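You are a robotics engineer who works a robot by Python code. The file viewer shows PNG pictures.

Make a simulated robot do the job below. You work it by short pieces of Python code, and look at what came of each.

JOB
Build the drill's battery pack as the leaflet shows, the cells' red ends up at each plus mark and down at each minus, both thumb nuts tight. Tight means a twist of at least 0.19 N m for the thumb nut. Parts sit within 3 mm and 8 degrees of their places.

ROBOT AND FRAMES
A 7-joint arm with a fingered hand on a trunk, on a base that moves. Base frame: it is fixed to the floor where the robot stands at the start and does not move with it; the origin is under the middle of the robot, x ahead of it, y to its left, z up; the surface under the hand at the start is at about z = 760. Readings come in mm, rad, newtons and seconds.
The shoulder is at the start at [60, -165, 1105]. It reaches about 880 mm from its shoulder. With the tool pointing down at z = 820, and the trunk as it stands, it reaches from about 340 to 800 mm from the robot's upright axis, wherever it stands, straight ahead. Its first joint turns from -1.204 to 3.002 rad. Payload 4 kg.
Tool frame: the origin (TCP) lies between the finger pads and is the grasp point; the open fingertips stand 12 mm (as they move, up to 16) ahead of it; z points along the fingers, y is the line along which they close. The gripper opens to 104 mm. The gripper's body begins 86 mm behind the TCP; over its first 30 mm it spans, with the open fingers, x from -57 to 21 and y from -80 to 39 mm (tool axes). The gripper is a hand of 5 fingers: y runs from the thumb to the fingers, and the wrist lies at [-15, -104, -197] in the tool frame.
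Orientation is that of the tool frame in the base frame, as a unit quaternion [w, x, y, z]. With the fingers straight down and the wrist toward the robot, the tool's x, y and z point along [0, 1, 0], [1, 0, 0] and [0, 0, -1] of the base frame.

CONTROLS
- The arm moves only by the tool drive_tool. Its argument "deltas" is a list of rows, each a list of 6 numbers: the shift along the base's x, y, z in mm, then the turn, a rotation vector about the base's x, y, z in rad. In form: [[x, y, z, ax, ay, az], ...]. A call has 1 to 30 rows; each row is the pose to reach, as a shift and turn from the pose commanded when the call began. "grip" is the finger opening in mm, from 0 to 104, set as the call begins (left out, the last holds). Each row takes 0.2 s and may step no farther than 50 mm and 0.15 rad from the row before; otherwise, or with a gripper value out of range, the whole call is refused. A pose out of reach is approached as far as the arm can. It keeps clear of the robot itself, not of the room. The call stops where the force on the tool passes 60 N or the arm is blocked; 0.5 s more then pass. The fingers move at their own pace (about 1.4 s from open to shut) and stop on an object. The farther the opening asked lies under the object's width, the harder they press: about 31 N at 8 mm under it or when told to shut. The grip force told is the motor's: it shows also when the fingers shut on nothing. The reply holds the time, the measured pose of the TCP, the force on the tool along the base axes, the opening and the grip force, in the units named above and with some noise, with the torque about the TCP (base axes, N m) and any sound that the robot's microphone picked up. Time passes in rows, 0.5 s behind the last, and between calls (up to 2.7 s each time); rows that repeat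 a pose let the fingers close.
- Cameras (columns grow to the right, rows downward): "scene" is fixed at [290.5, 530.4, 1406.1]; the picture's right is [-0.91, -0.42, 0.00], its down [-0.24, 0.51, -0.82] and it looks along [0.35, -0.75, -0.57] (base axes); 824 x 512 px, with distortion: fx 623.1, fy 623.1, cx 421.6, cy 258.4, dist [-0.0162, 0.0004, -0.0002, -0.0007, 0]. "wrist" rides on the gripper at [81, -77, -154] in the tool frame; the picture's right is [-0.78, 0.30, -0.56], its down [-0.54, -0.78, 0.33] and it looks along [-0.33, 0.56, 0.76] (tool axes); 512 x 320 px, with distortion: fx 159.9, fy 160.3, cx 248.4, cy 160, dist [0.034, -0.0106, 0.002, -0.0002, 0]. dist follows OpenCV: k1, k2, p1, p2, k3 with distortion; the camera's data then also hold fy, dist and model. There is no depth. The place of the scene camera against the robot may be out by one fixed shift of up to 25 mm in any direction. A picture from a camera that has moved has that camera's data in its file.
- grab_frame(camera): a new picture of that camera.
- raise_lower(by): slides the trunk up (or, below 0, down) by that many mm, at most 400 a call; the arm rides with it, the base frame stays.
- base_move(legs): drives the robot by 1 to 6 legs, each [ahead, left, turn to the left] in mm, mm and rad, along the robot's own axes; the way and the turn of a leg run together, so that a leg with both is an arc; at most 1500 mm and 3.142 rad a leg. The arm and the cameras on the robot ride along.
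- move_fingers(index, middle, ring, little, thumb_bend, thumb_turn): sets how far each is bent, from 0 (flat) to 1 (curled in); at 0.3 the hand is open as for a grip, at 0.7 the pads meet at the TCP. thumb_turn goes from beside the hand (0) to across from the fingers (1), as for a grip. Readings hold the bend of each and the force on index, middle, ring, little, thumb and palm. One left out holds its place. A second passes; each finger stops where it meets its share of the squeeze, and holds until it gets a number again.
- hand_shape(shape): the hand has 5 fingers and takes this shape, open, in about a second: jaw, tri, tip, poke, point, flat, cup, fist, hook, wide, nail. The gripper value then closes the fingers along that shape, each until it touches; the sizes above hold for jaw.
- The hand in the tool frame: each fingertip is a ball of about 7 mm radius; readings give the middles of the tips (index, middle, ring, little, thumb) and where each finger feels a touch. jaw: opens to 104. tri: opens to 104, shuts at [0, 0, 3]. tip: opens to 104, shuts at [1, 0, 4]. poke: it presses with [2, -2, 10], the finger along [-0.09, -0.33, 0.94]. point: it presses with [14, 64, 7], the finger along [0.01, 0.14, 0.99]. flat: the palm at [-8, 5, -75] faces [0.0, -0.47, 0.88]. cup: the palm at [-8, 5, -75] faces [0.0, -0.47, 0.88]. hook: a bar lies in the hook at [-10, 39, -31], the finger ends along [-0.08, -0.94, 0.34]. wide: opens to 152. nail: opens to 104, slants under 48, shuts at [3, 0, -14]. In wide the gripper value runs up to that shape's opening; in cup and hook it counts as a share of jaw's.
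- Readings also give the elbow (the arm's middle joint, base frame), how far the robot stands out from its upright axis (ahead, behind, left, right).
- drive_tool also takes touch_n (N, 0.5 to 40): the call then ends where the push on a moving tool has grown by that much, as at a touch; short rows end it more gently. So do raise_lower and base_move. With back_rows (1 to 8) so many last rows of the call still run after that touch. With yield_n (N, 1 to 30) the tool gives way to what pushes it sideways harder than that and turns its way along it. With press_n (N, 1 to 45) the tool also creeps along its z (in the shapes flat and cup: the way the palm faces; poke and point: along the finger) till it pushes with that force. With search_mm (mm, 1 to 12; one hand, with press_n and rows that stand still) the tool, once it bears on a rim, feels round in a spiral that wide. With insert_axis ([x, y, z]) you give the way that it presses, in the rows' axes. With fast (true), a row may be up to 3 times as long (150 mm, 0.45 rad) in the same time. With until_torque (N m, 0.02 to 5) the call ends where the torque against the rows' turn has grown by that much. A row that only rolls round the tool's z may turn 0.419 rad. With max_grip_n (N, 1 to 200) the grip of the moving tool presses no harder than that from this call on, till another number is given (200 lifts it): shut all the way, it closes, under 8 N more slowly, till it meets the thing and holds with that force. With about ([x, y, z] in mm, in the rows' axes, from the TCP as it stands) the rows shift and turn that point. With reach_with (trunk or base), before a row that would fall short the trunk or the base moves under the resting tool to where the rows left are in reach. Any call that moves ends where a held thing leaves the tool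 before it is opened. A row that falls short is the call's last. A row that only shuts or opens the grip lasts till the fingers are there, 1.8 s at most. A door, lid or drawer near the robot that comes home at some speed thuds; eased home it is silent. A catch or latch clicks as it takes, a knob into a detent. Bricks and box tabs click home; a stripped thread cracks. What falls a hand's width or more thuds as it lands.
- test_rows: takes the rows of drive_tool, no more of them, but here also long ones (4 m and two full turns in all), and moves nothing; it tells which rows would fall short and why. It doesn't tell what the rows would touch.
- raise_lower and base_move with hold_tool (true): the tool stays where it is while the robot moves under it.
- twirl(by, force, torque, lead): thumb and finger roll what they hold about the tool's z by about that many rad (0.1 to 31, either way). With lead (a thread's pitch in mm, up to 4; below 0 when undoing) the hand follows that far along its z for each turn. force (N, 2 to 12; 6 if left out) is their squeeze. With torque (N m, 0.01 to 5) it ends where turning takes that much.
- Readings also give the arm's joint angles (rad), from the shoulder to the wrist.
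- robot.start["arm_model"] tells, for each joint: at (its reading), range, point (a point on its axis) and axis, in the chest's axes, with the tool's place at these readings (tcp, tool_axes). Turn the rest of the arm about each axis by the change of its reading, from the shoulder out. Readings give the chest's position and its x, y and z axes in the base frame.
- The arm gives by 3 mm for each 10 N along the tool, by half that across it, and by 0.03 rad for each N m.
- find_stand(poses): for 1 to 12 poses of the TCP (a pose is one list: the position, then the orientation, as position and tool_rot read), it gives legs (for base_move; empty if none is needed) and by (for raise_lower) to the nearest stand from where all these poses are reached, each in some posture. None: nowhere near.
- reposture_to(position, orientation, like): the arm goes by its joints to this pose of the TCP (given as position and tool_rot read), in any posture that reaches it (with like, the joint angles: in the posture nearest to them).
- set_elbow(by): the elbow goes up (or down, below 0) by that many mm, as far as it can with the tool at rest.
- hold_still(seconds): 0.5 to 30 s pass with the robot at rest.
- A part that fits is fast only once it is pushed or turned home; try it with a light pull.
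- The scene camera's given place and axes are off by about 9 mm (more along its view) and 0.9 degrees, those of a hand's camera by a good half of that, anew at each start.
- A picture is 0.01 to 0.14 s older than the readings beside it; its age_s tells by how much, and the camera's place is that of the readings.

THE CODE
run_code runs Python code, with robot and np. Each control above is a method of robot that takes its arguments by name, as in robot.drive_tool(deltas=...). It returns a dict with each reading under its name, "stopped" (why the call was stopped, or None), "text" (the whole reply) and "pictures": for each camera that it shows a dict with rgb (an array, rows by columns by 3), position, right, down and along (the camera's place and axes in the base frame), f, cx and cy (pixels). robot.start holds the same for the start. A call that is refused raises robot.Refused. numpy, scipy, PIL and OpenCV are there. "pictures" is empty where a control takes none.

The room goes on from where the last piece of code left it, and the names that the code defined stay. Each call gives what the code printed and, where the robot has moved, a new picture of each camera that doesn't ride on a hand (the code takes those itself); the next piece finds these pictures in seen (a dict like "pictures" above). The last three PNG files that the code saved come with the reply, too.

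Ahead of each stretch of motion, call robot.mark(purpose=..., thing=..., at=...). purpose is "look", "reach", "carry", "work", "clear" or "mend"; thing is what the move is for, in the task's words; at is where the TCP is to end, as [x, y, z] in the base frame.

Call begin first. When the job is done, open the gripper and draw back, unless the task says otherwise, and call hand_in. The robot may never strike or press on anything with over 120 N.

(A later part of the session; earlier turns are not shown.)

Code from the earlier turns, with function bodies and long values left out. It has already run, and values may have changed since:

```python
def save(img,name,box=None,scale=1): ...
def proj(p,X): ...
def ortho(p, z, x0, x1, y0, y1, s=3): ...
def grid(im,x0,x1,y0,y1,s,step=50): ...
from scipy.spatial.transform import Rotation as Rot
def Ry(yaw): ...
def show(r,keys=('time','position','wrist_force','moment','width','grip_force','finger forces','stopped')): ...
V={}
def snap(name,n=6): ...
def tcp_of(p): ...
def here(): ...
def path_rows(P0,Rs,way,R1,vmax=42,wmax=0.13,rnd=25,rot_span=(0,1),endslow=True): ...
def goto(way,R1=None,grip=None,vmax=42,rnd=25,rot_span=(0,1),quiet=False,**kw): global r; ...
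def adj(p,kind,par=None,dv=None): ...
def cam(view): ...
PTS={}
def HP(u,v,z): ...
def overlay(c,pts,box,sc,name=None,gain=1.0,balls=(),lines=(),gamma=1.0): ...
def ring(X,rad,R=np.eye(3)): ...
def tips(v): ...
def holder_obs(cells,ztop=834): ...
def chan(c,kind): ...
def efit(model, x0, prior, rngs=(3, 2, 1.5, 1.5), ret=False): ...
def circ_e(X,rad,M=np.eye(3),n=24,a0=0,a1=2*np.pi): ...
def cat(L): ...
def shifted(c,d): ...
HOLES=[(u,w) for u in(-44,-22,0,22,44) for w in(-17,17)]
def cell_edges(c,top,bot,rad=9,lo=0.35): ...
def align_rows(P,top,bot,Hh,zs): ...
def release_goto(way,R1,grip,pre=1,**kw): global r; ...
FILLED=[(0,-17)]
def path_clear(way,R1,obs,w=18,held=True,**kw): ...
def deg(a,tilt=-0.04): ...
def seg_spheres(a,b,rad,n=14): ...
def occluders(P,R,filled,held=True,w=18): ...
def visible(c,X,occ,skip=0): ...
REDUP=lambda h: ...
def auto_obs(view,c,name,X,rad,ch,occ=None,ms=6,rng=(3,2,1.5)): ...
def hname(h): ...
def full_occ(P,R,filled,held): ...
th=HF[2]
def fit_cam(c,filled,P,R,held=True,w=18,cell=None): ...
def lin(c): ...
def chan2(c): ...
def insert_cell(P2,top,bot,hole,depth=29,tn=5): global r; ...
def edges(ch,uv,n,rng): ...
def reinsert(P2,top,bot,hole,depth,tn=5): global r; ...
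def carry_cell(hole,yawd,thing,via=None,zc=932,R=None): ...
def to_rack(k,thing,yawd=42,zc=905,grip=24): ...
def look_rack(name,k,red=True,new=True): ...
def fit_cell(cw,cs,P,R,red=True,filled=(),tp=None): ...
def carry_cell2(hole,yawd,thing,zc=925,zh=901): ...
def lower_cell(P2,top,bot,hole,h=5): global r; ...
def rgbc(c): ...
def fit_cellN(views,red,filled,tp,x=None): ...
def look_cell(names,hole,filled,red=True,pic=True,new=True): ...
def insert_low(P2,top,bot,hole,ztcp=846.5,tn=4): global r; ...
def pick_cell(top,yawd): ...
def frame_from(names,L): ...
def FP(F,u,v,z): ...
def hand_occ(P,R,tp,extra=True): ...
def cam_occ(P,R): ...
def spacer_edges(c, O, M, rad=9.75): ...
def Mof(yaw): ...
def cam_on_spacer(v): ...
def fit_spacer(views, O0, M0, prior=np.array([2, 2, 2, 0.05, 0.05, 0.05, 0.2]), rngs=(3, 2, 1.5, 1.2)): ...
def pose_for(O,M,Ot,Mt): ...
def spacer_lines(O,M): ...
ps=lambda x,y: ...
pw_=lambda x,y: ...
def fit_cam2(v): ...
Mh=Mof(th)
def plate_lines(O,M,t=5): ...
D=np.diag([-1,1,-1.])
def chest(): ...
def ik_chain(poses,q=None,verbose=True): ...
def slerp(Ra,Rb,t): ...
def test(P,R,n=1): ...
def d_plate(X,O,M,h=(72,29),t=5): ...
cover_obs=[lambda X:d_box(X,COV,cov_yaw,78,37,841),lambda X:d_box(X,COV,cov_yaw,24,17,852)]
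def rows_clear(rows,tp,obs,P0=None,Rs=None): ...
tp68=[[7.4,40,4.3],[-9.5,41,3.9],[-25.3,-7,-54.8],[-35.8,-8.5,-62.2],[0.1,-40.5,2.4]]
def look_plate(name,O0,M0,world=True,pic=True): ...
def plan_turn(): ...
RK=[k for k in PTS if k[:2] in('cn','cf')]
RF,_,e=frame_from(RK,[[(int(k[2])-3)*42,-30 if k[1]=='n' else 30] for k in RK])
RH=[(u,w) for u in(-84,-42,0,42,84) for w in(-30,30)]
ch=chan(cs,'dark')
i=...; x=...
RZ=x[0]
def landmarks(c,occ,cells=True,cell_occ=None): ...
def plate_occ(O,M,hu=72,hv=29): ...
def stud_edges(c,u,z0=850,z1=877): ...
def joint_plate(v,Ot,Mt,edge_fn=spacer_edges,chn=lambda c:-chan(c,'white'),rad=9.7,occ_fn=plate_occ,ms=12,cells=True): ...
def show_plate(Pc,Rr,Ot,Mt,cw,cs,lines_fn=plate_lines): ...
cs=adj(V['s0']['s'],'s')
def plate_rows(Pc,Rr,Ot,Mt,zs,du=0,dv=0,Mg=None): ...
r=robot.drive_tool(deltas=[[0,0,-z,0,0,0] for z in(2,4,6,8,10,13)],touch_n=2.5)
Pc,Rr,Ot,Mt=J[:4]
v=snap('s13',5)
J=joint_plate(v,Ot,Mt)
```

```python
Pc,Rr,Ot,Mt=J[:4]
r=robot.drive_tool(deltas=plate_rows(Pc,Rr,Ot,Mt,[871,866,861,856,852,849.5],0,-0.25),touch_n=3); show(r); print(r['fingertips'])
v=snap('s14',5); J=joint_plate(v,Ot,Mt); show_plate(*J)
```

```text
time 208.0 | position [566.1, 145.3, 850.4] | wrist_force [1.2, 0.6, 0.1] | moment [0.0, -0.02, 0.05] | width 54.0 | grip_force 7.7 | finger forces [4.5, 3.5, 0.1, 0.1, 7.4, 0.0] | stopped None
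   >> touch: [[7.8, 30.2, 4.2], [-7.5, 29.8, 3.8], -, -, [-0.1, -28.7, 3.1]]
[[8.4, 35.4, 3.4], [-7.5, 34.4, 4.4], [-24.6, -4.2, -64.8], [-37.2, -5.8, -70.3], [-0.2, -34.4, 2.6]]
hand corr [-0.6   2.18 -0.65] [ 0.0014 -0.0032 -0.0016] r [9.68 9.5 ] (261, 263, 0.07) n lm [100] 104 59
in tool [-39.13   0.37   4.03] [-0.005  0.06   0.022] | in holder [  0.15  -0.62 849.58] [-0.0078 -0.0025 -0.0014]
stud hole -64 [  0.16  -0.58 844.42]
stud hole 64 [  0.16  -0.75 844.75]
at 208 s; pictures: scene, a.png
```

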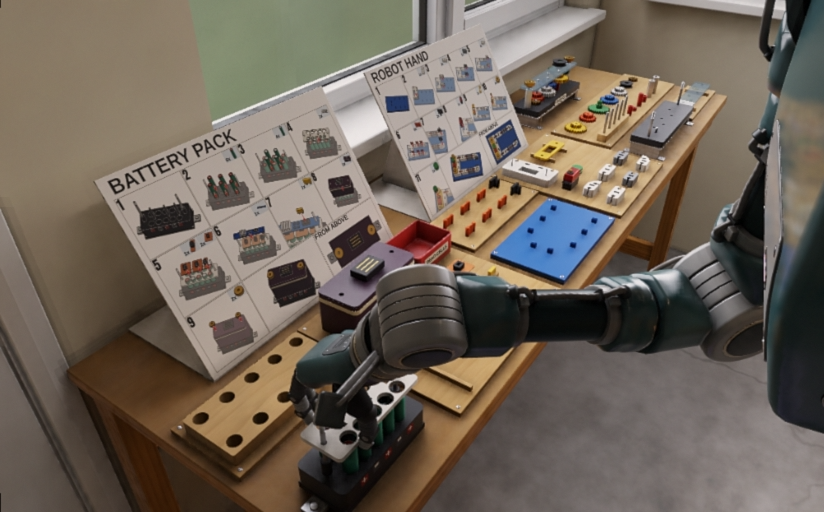

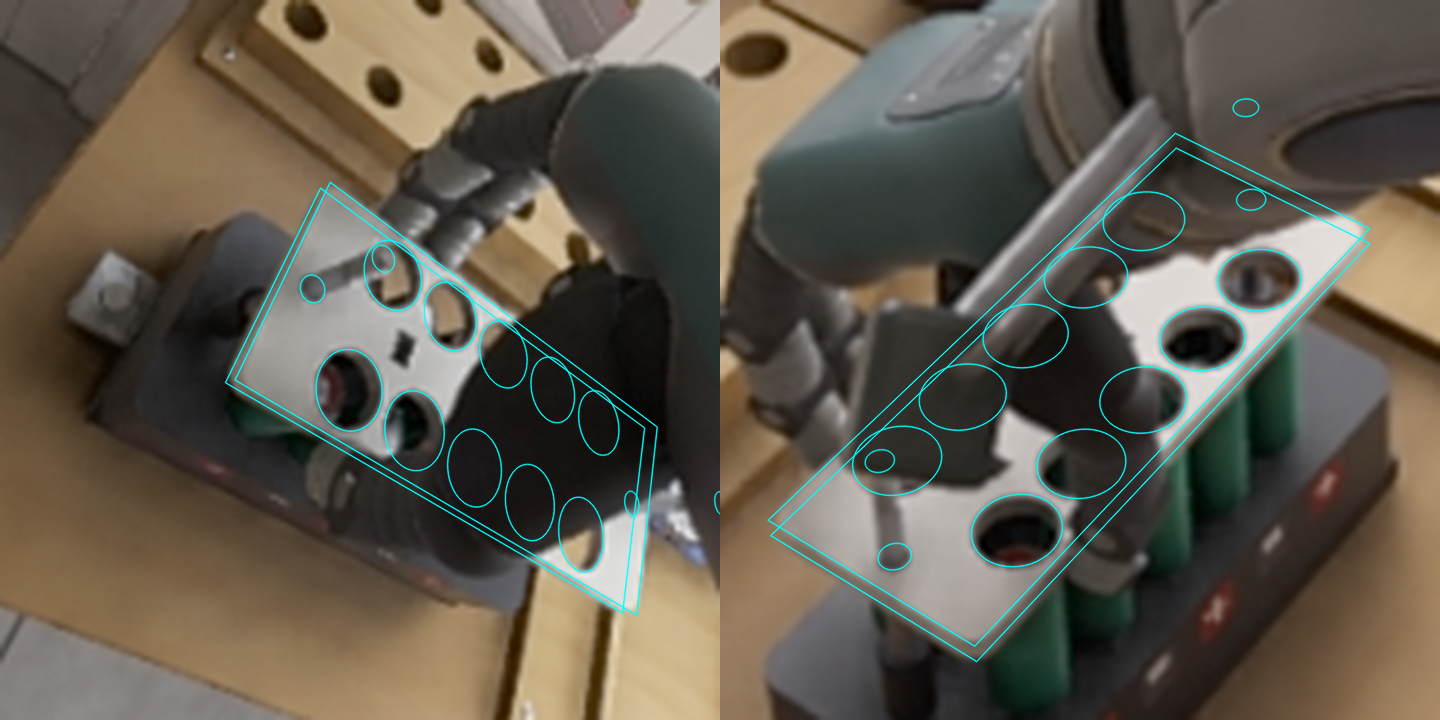

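```python
Pc,Rr,Ot,Mt=J[:4]
r=robot.drive_tool(deltas=plate_rows(Pc,Rr,Ot,Mt,[849,847.5,845.5,843,840,837.5,835],0,0.15),touch_n=3); show(r); print(r['fingertips'])
v=snap('s15',5); J=joint_plate(v,Ot,Mt); show_plate(*J)
```

```text
time 209.7 | position [567.3, 145.7, 837.9] | wrist_force [-1.5, -1.7, -0.8] | moment [0.02, -0.01, 0.02] | width 54.1 | grip_force 7.4 | finger forces [4.3, 3.2, 0.1, 0.1, 7.8, 0.0] | stopped None
   >> touch: [[7.5, 29.2, 3.9], [-8.2, 30.3, 3.4], -, -, [0.3, -29.0, 2.7]]
[[8.4, 35.4, 3.4], [-7.5, 34.4, 4.4], [-24.6, -4.2, -64.8], [-37.2, -5.8, -70.3], [0.2, -34.6, 2.6]]
hand corr [-0.24  1.25 -0.71] [-0.0012 -0.0021 -0.0022] r [9.82 9.79] (246, 246, 0.07) n lm [100] 96 50
in tool [-39.21  -0.23   4.6 ] [-0.005  0.071  0.03 ] | in holder [ -0.55  -0.59 835.58] [ 0.0038  0.0069 -0.0076]
stud hole -64 [ -0.58  -0.09 831.02]
stud hole 64 [ -0.58  -1.06 830.14]
at 210 s; pictures: scene, a.png
```

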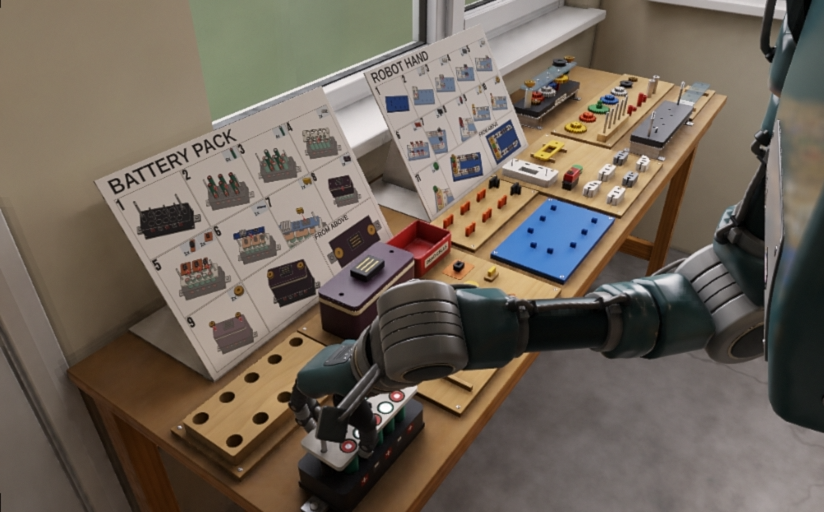

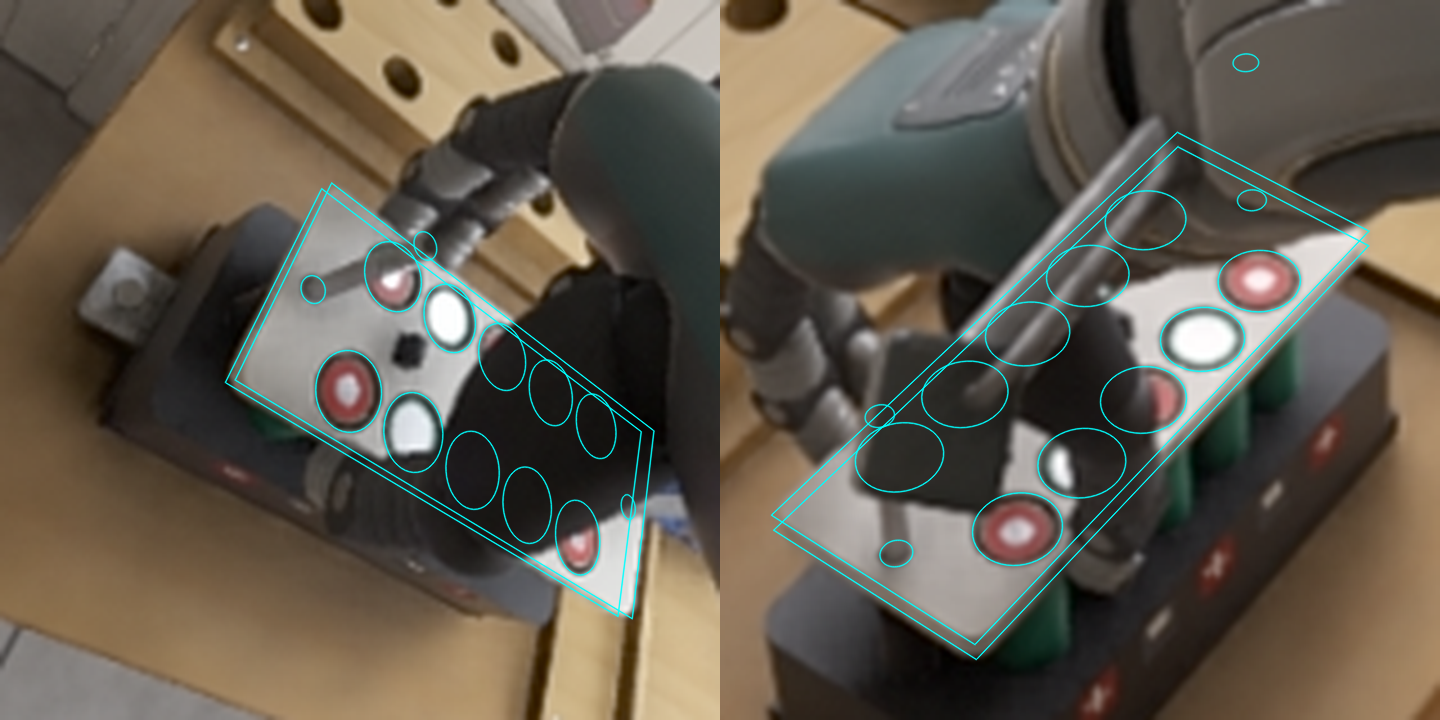

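```python
r=robot.drive_tool(deltas=[[-0.4,-0.7,-z,0,0,0] for z in(1.5,4,7,10,12,14,15.5)],touch_n=2.5); show(r); print(r['fingertips'])
v=snap('s16',5); P,R=tcp_of(v['w']); print(P); cs=adj(v['s'],'s'); cw=adj(v['w'],'w')
Ls=plate_lines(HP(0,0,823.5),Mh); q=proj(cs,HP(0,0,823))[0].astype(int)
save(np.hstack([overlay(cw,[],(160,115,320,275),4.5,gamma=0.7),overlay(cs,[],(q[0]-72,q[1]-72,q[0]+72,q[1]+72),5,lines=Ls[-2:],gamma=0.7)]),'a.png')
```

```text
time 211.6 | position [566.0, 145.8, 827.0] | wrist_force [0.6, 0.3, 0.9] | moment [-0.01, 0.01, 0.0] | width 54.0 | grip_force 7.6 | finger forces [4.2, 3.8, 0.0, 0.1, 7.6, 0.0] | stopped stopped in row 7: the force on the tool changed by as much as was asked; the commanded pose now lies on the row's line, as far along as the tool got
   >> touch: [[7.4, 29.8, 3.8], [-8.8, 29.6, 4.1], -, -, [-1.1, -29.7, 3.8]] / stopped in row 7: the force on the tool changed by as much as was asked; the commanded pose now lies on the row's line, as far along as the tool got
[[8.4, 35.4, 3.4], [-7.5, 34.4, 4.4], [-24.6, -4.2, -64.8], [-37.2, -5.8, -70.3], [-1.1, -35.1, 2.8]]
[567.20498491 147.24263353 827.01339403]
at 212 s; pictures: scene, a.png
```

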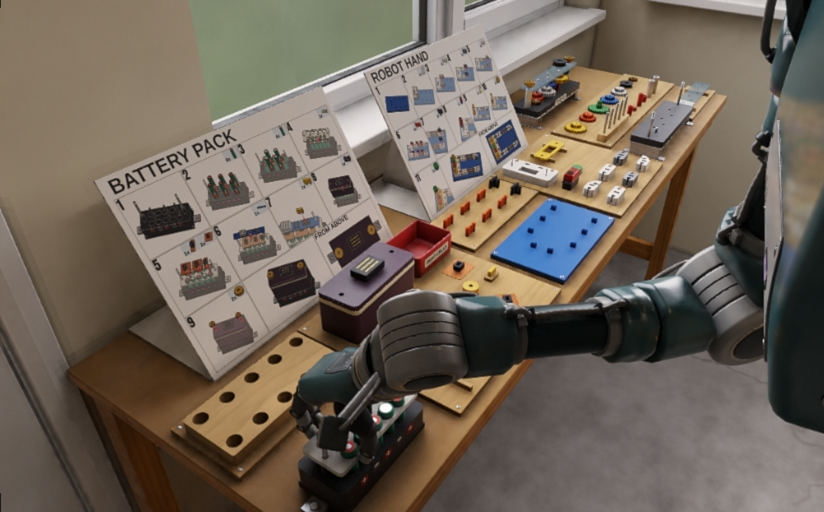

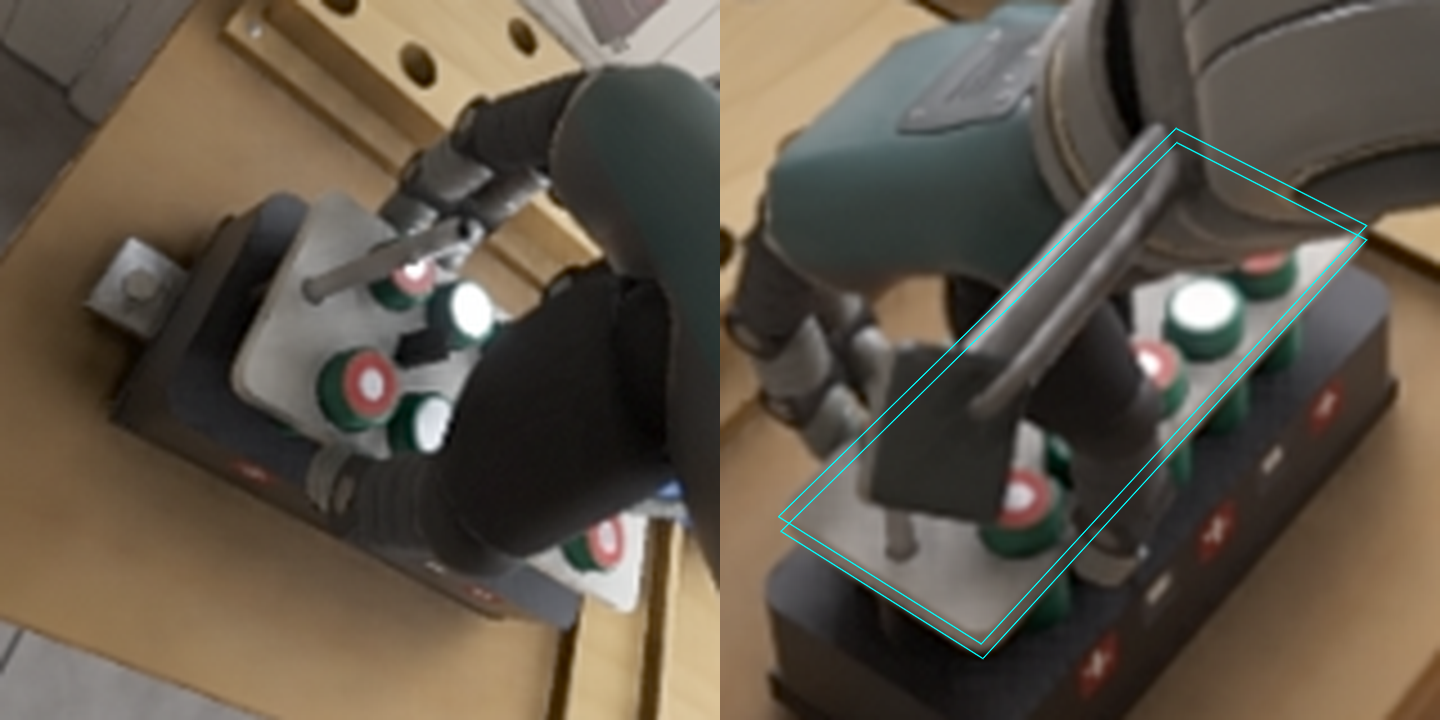

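```python
def ortho_c(c,ctr,z,h=35,s=7,gamma=0.8):
    B=(ctr[0]-h,ctr[0]+h,ctr[1]-h,ctr[1]+h); im=ortho(c,z,*B,s); im=(255*(im/255.)**gamma).astype(np.uint8); return grid(im,*B,s,10)
rows_=[]
for ctr,vs in [((621,-63),['v3','v2','S']),((495,-230),['v2','v1','S']),((600,-278),['v1','w0','S'])]:
    rows_.append(np.hstack([ortho_c(cam(n),ctr,767.5) for n in vs]))
save(np.vstack(rows_),'a.png')
```

```text
at 212 s; pictures: a.png
```

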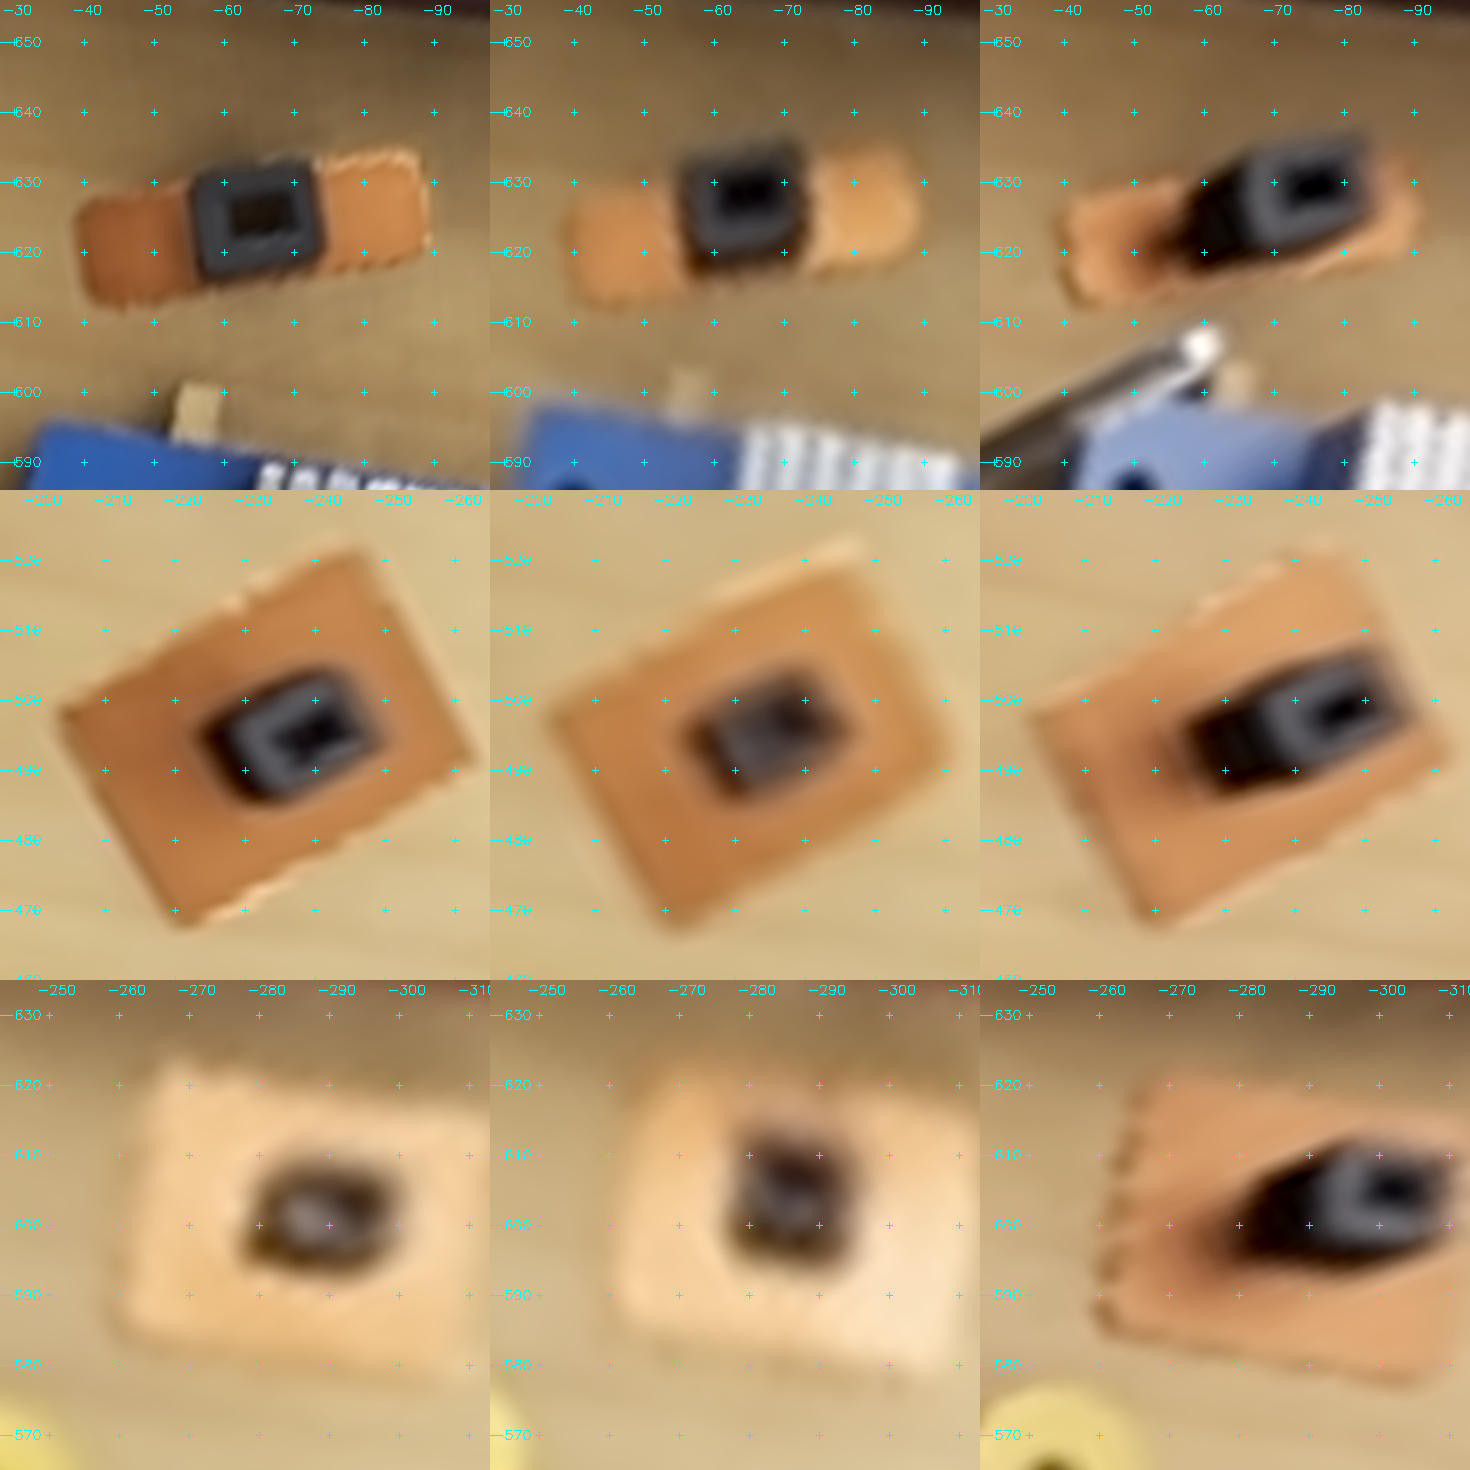

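```python
STR={'A':(np.array([494.6,-232.8]),np.radians(-61.3),18),'B':(np.array([600,-286.]),np.radians(-97.5),18),'C':(np.array([623.3,-63.9]),np.radians(97.5),8)}
RA=Ry(STR['A'][1]); A=np.r_[STR['A'][0],815.]
ik_chain([(HP(-39,0,905),Ry(th)),([530,-60,900],Ry(-0.6)),(A,RA),(A-[0,0,35],RA)])
robot.mark(purpose='clear',thing='white spacer plate',at=HP(-39,0,905).tolist())
P0,Rs=here()
rows=path_rows(P0,Rs,[[P0[0],P0[1],912],[535,-30,912],[A[0],A[1],860],A],RA,rnd=25,rot_span=(0.25,0.95))
print(rows_clear(rows,tp68,holder_obs(FILLED)[:2]+cover_obs))
robot.mark(purpose='reach',thing='large copper strap',at=[A[0],A[1],779.])
r=robot.drive_tool(deltas=[[0]*6]+rows.tolist(),grip=66); show(r)
r=robot.hand_shape(shape='tip'); show(r)
v=snap('a0'); cs=adj(v['s'],'s'); cw=adj(v['w'],'w'); print(here()[0])
q=proj(cs,HP(0,0,823))[0].astype(int); overlay(cs,[],(q[0]-72,q[1]-72,q[0]+72,q[1]+72),7,'b.png',lines=plate_lines(HP(0,0,824.3),Mh)[-2:],gamma=0.7)
overlay(cw,[],(130,100,330,300),5,'a.png',gamma=0.8)
```

```text
[568. 148. 905.] [-0.    0.31 -0.58  2.12 -0.2  -1.48  0.8 ] err 0.1 margin 0.40 elbow [ 225.  -43. 1009.] wrist [ 462.  151. 1102.]
[530 -60 900] [-0.31  0.59 -0.12  2.2  -0.03 -1.4   1.02] err 0.0 margin 0.31 elbow [ 141. -136. 1059.] wrist [ 435.  -13. 1097.]
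[ 495. -233.  815.] [-0.34  0.34  0.34  1.8  -0.09 -1.16  0.95] err 0.0 margin 0.71 elbow [ 121.  -69. 1030.] wrist [ 431. -148. 1012.]
[ 495. -233.  780.] [-0.32  0.32  0.31  1.7  -0.13 -1.06  0.98] err 0.0 margin 0.72 elbow [ 126.  -61. 1025.] wrist [ 431. -148.  977.]
[25.5, 30.9, 33.4, 38.5, 50.5, 39.4, 38.8, 52.9, 77.6, 96.8, 96.7, 97.5, 99.0, 99.0, 99.0, 99.0]
time 216.9 | position [495.1, -237.0, 813.3] | wrist_force [0.1, 0.1, -0.2] | moment [-0.03, 0.01, -0.01] | width 64.5 | grip_force 0.1 | finger forces [0.1, 0.0, 0.1, 0.0, 0.0, 0.0] | stopped None
time 217.8 | position [495.2, -237.0, 813.4] | wrist_force [-0.4, 0.9, -0.4] | moment [0.02, -0.01, -0.01] | width 97.5 | grip_force 0.1 | finger forces [0.0, 0.0, 0.0, 0.0, 0.0, 0.1] | stopped None
[ 495.59374297 -234.7563804   814.34145146]
at 224 s; pictures: scene, b.png, a.png
```

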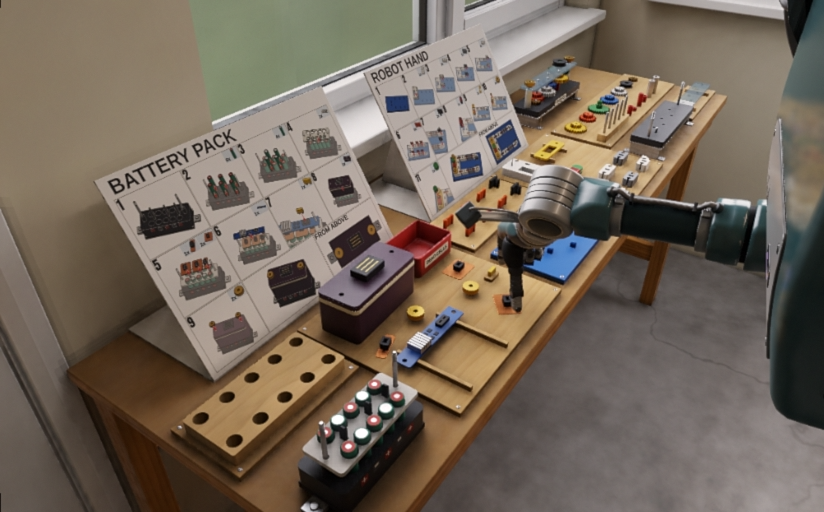

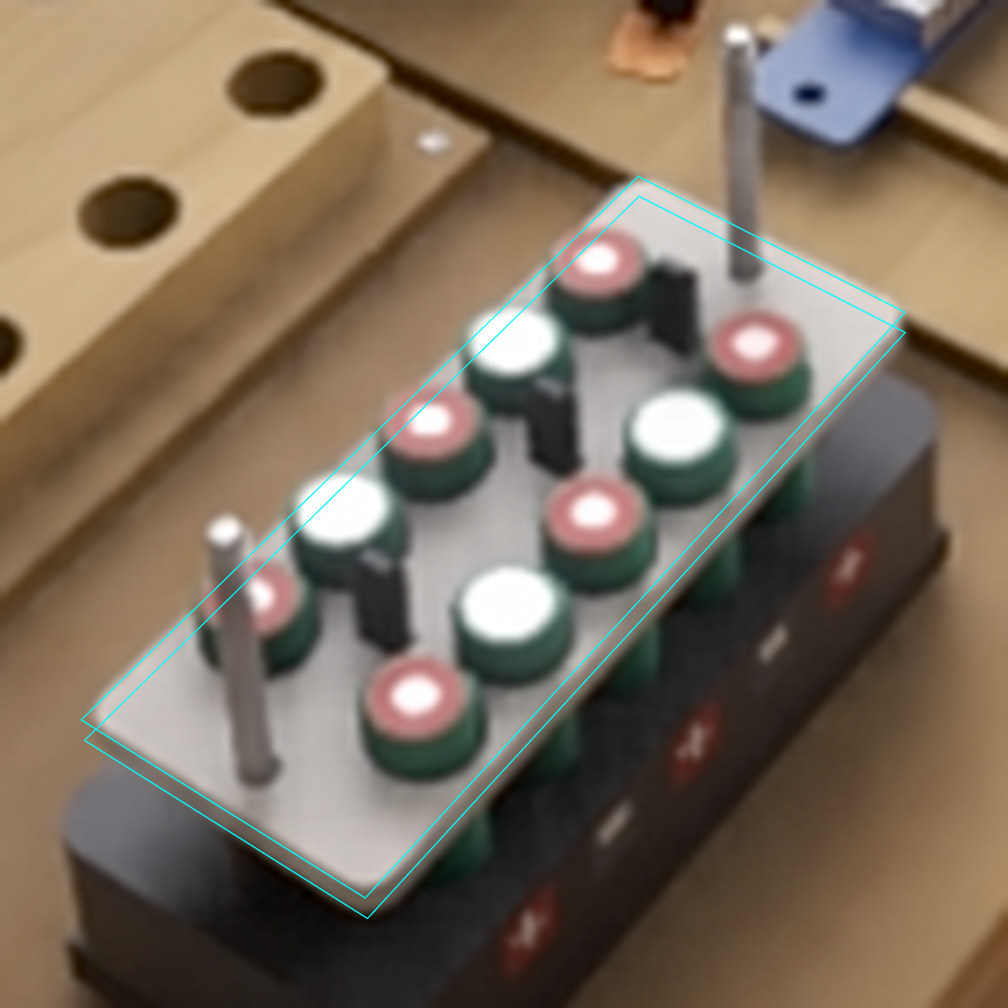

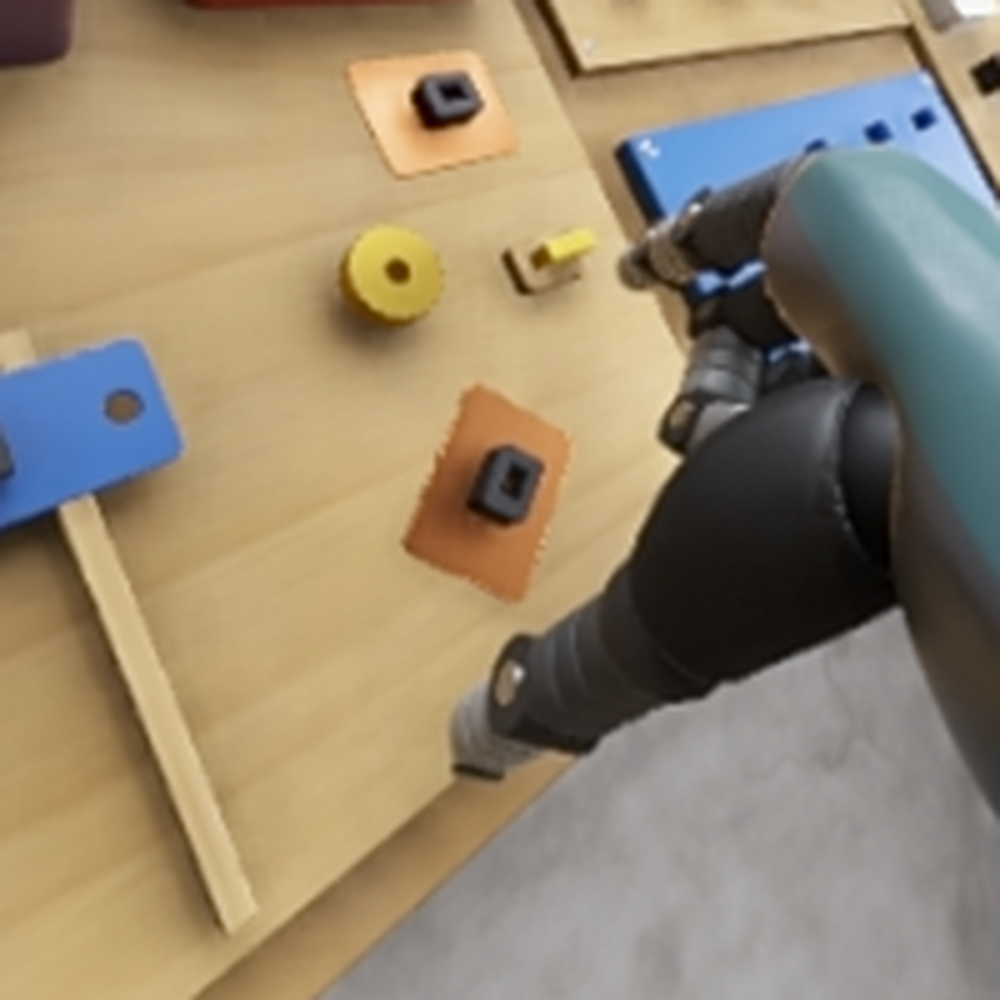

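```python
def rect_e(O,M,hu,hv,z=0,cr=2.5,step=2.0,sides=(0,1,2,3)):
    L=[]
    for k,(n_,t_,hn,ht) in enumerate([((1,0,0),(0,1,0),hu,hv),((-1,0,0),(0,1,0),hu,hv),((0,1,0),(1,0,0),hv,hu),((0,-1,0),(1,0,0),hv,hu)]):
        if k not in sides: continue
        n_=np.array(n_,float);t_=np.array(t_,float); s=np.linspace(-1,1,step if isinstance(step,int) else 9)[:,None]*(ht-cr)
        X=n_*hn+s*t_+[0,0,z]; L.append((O+X@M.T,np.tile(M@t_,(len(X),1)),O+(X+n_)@M.T))
    return cat(L)
def rect_l(O,M,hu,hv,z=0): return np.array([O+M@[a*hu,b*hv,z] for a,b in[(-1,-1),(1,-1),(1,1),(-1,1),(-1,-1)]])
SD=dict(a=24.5,b=18,bu=7,bv=9,h=11.5)
def strap_parts(c,O,M,b,d=None):
    d=d or SD; q=M.T@(c['position']-O); far=(0 if q[0]<0 else 1,2 if q[1]<0 else 3); near=(1-far[0],5-far[1])
    return [rect_e(O,M,b,d['a'],0,3.5,14),rect_e(O,M,d['bu'],d['bv'],d['h'],2.5,6,far),rect_e(O,M,d['bu'],d['bv'],0,2.5,6,near)]
def boss_occ(O,M): g=np.array([[a,b,z] for a in(-3.5,0,3.5) for b in(-5,0,5) for z in(3,7.5)]); return O+g@M.T,np.full(len(g),5.)
def strap_lines(O,M,b): return [rect_l(O,M,b,SD['a']),rect_l(O,M,SD['bu'],SD['bv'],SD['h']),rect_l(O,M,SD['bu'],SD['bv'],0),rect_l(O,M,2.6,4.6,SD['h'])]
def strap_items(c,O,M,b,occ):
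    ps_=strap_parts(c,O,M,b); o2=cat([occ,boss_occ(O,M)]) if occ is not None else boss_occ(O,M)
    return [visible(c,ps_[0][0],o2)]+[visible(c,p_[0],occ) if occ is not None else np.ones(len(p_[0]),bool) for p_ in ps_[1:]]
v=V['a0']; P,R=tcp_of(v['w']); cw=adj(v['w'],'w'); occ=hand_occ(P,R,v['r']['fingertips'])
O0=np.r_[STR['A'][0],767.5]; yw=STR['A'][1]
cams=[(cw,occ),(cam('S'),None),(cam('v2'),None)]; its=[(c,rgbc(c),strap_items(c,O0,Mof(yw),18,o)) for c,o in cams]
def m(x):
    d=dict(a=x[4],bu=x[6],bv=x[7],h=x[8]); out=[]
    for j,(c,ch,ms_) in enumerate(its):
        cc=shifted(c,x[9:12]) if j==0 else c
        for p_,m_ in zip(strap_parts(cc,O0+x[:3],Mof(yw+x[3]),x[5],d),ms_):
            if m_.any(): out.append((cc,ch,*[e[m_] for e in p_],8))
    return out
x,i=efit(m,[0,0,0,0,24.5,18,7,9,11.5,0,0,0],np.array([2,2,2,.05,1,1,1,1,2,2,2,1.]),(2.5,1.5,1.2)); print(np.round(x,2),i)
SD.update(a=x[4],b=x[5],bu=x[6],bv=x[7],h=x[8]); OA=O0+x[:3]; MA=Mof(yw+x[3]); dw=x[9:12]
ims=[]
for c in (shifted(cw,dw),cam('S')):
    q=proj(c,OA)[0].astype(int); ims.append(overlay(c,[],(q[0]-30,q[1]-30,q[0]+30,q[1]+30),11,lines=strap_lines(OA,MA,SD['b']),gamma=0.7))
save(np.hstack(ims),'a.png'); print(OA,SD)
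```

```text
[-0.03 -0.66 -1.1   0.02 25.42 18.17  6.44  8.4  11.84  0.39  1.42 -2.38] (237, 240, 0.17)
[ 494.57376105 -233.46245913  766.40417469] {'a': np.float64(25.423621217630956), 'b': np.float64(18.168316103802237), 'bu': np.float64(6.4410308845469455), 'bv': np.float64(8.403914978657813), 'h': np.float64(11.839062257025175)}
at 224 s; pictures: a.png
```

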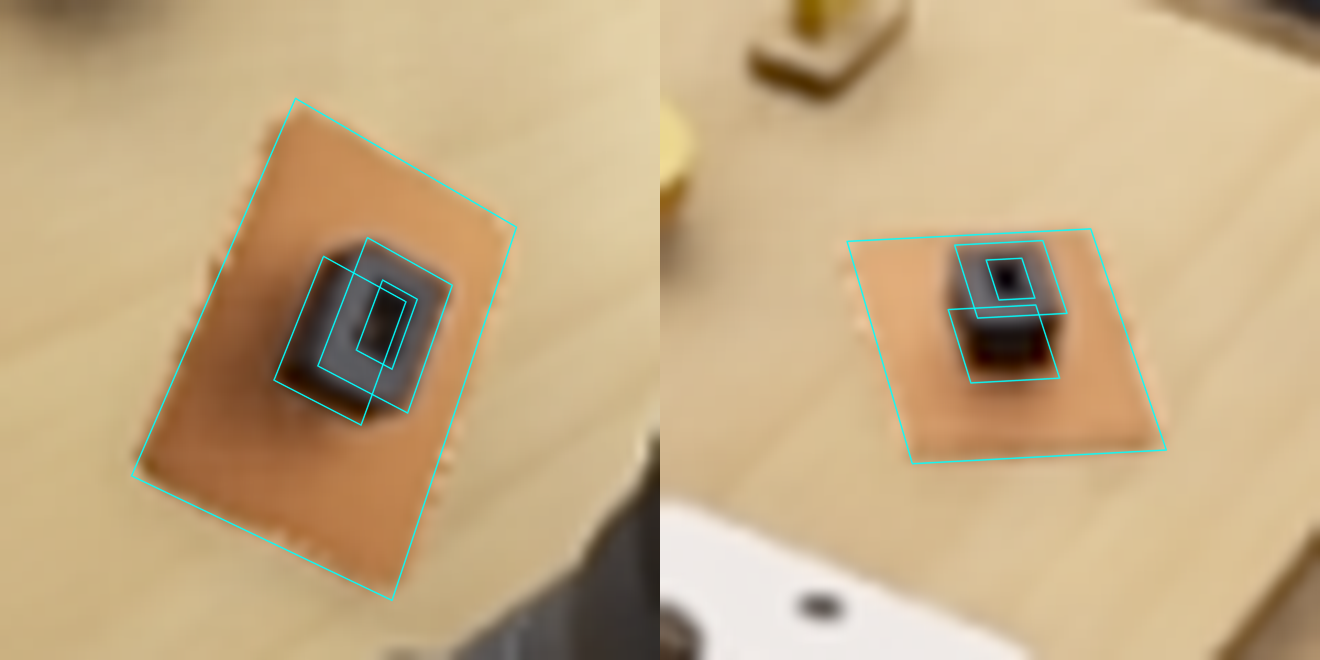

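```python
SD.update(a=25.2,b=18.1,bu=6.5,bv=8.5,h=11.8)
TILT=Rot.from_rotvec([-0.04,0,0]).as_matrix()
Rg=MA@D@TILT; G=OA+[0,0,11.8]-Rg@[0.8,-0.3,0]-dw
goto([G+[0,0,22],G+[0,0,5]],Rg,grip=28,vmax=12,rnd=5); print(r['fingertips'])
def fit_strap(views,O0,M0,b,prior=np.array([2,2,1.5,.02,.02,.05]),rngs=(2.5,1.5,1.2)):
    its=[(c,rgbc(c),strap_items(c,O0,M0,b,o)) for c,o in views]
    def m(x):
        O=O0+x[:3]; M=Rot.from_rotvec(x[3:6]).as_matrix()@M0
        return [(c,ch,*[e[m_] for e in p_],8) for c,ch,ms_ in its for p_,m_ in zip(strap_parts(c,O,M,b),ms_) if m_.any()]
    x,i=efit(m,np.zeros(6),prior,rngs); return O0+x[:3],Rot.from_rotvec(x[3:6]).as_matrix()@M0,x,i
def look_strap(name,O0,M0,b,prior=np.array([2,2,1.0,.003,.003,.04])):
    v=snap(name,4); P,R=tcp_of(v['w']); cw=adj(v['w'],'w'); occ=hand_occ(P,R,r['fingertips'])
    O,M,x,i=fit_strap([(cw,occ)],O0,M0,b,prior); print('strap',np.round(x,3),i,'in tool',np.round(R.T@(O-P),2),np.round(Rot.from_matrix(R.T@M@D).as_rotvec(),3))
    overlay(cw,[],(205,155,285,235),10,'a.png',lines=strap_lines(O,M,b),gamma=0.7,balls=[(t,7) for t in tips(v)[[0,4]]])
    return P,R,O,M
P,R,O,M=look_strap('a1',OA-dw,MA,SD['b'])
```

```text
time 228.0 | position [491.6, -235.4, 784.9] | wrist_force [0.2, 0.5, 0.3] | moment [0.0, 0.0, 0.0] | width 33.3 | grip_force 0.1 | finger forces [0.1, 0.1, 0.0, 0.0, 0.0, 0.0] | stopped None
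   tcp [ 492.5 -233.9  783. ] err [-1.1  1.6 -2.6] rot err [-0.0003  0.0061 -0.0051] rows 4
[[-0.7, 21.9, 4.9], [-9.4, -3.9, -47.3], [-25.7, -6.7, -56.5], [-36.5, -9.1, -61.3], [0.0, -26.1, 3.5]]
strap [ 0.42   1.799 -0.069 -0.001  0.002 -0.026] (58, 59, 0.2) in tool [ 2.3  -0.22 14.29] [0.037 0.003 0.02 ]
at 228 s; pictures: scene, a.png
```

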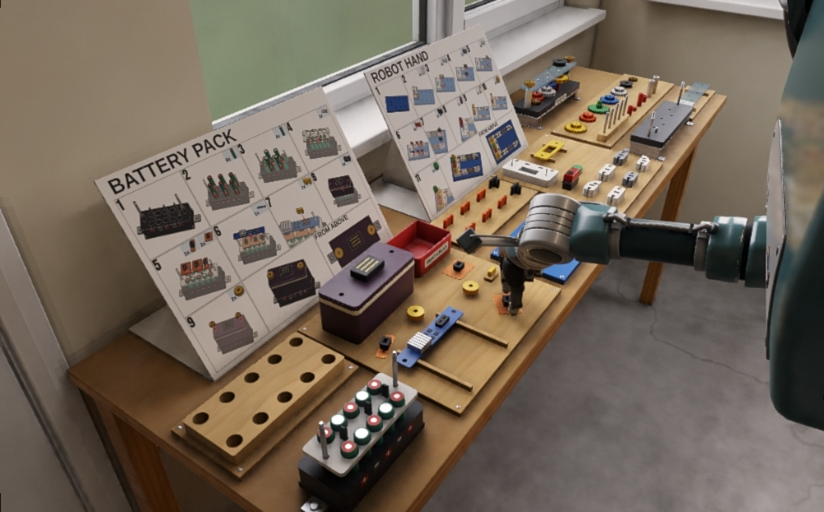

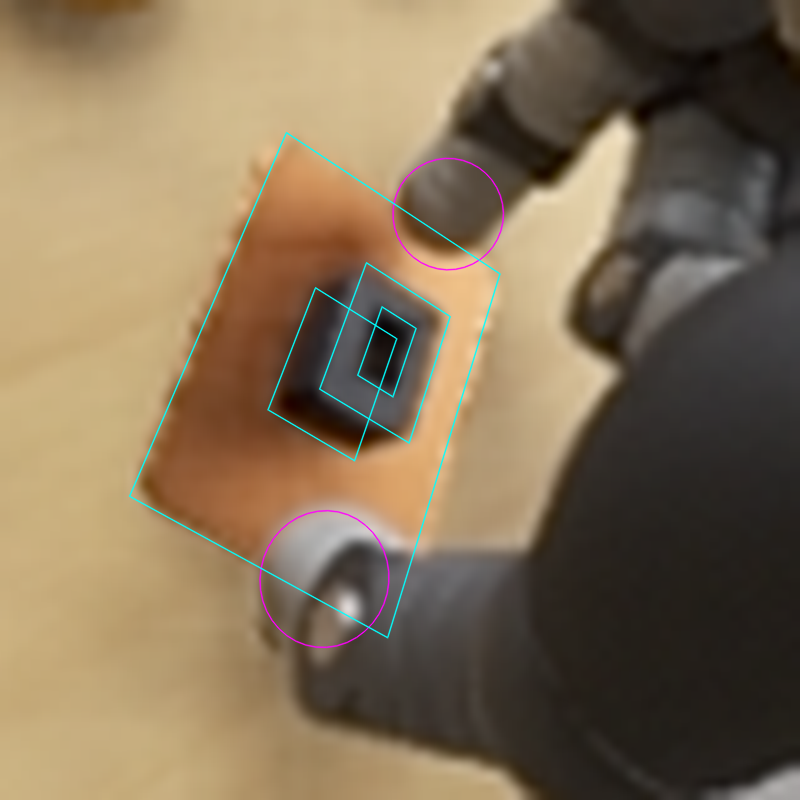

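```python
d=R@np.array([1.6,0,0]); d[2]=0
r=robot.drive_tool(deltas=[list(d+[0,0,-z])+[0,0,0] for z in(0.5,1.5,2.5,3.5,4.5,5.5)],touch_n=1.8); show(r); print(r['fingertips'],here()[0])
```

```text
time 229.5 | position [494.7, -234.4, 783.2] | wrist_force [0.8, 0.0, 1.4] | moment [0.04, 0.02, 0.01] | width 28.0 | grip_force 0.0 | finger forces [0.1, 0.0, 0.1, 0.0, 1.4, 0.1] | stopped stopped in row 5: the force on the tool changed by as much as was asked; the commanded pose now lies on the row's line, as far along as the tool got
   >> touch: [-, -, -, -, [4.0, -24.8, 12.5]] / stopped in row 5: the force on the tool changed by as much as was asked; the commanded pose now lies on the row's line, as far along as the tool got
[[-0.2, 20.5, 5.0], [-9.4, -3.9, -47.3], [-24.3, -7.3, -55.0], [-36.2, -8.0, -61.8], [0.3, -22.3, 3.1]] [ 494.29942142 -233.59154348  783.74908948]
at 229 s; pictures: scene
```

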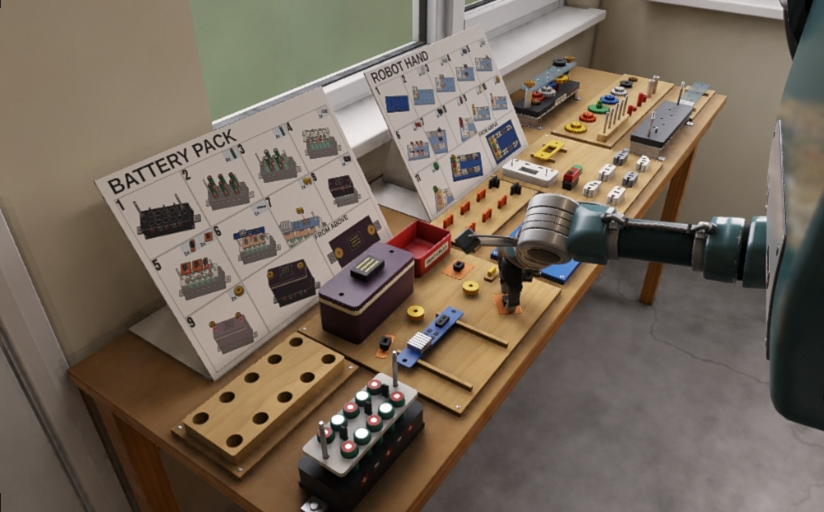

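```python
r=robot.drive_tool(deltas=[[0,0,0.3,0,0,0]]*5,grip=0,max_grip_n=6); show(r); print(r['fingertips'])
P,R,O,M=look_strap('a2',O,M,SD['b'])
```

```text
time 231.4 | position [494.6, -234.2, 783.6] | wrist_force [0.3, -0.8, -0.5] | moment [0.0, 0.02, 0.01] | width 15.7 | grip_force 6.0 | finger forces [4.8, 0.0, 0.0, 0.0, 4.8, 0.0] | stopped None
   >> mean force: [0.12, -0.33, -0.06] / touch: [[0.2, 9.9, 2.6], -, -, -, [0.4, -7.5, 2.7]]
[[0.3, 13.4, 4.5], [-9.0, -2.6, -55.7], [-25.0, -7.2, -63.8], [-36.4, -6.8, -69.3], [-0.5, -14.1, 3.4]]
strap [ 0.125 -1.42   0.436 -0.     0.     0.001] (52, 55, 0.24) in tool [-0.04  0.65 15.01] [0.036 0.001 0.02 ]
at 231 s; pictures: scene, a.png
```

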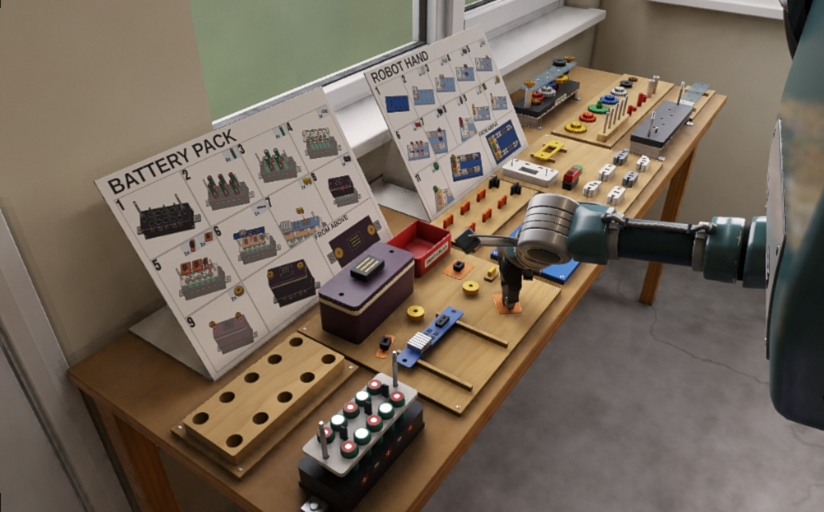

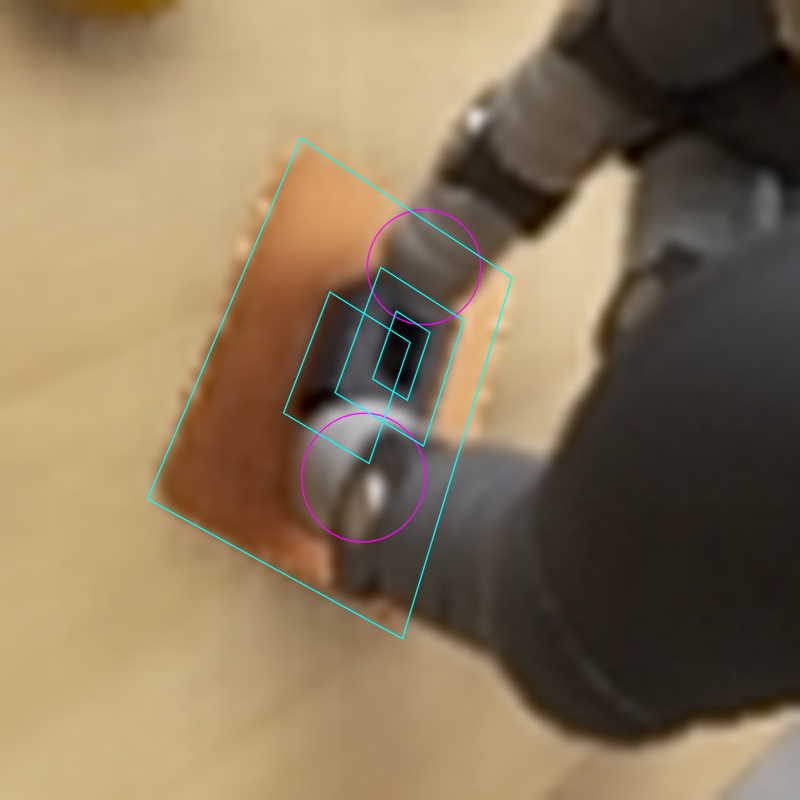

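```python
robot.mark(purpose='carry',thing='large copper strap',at=HP(-33,0,849).tolist())
Ot_,Mt_=R.T@(O-P),R.T@M
r=robot.drive_tool(deltas=[[0,0,z,0,0,0] for z in(2,5,8,10.5,12)]); show(r); print(r['fingertips'])
P,R=here(); P,R,O,M=look_strap('a3',P+R@Ot_,R@Mt_,SD['b'],np.array([1,1,1,.05,.05,.04]))
```

```text
time 232.7 | position [494.2, -235.7, 796.3] | wrist_force [-0.7, -0.3, -0.1] | moment [0.02, 0.02, -0.01] | width 15.6 | grip_force 5.9 | finger forces [4.9, 0.0, 0.1, 0.0, 4.8, 0.0] | stopped None
   >> touch: [[0.0, 10.0, 2.6], -, -, -, [-0.4, -7.5, 2.5]]
[[-0.2, 14.8, 3.9], [-8.5, -1.8, -58.2], [-25.2, -3.9, -66.0], [-36.5, -6.0, -70.9], [-0.5, -14.1, 3.4]]
strap [-0.146 -1.603 -1.232 -0.051  0.006  0.048] (52, 55, 0.21) in tool [-0.95  1.93 16.3 ] [-0.006 -0.028 -0.028]
at 233 s; pictures: scene, a.png
```

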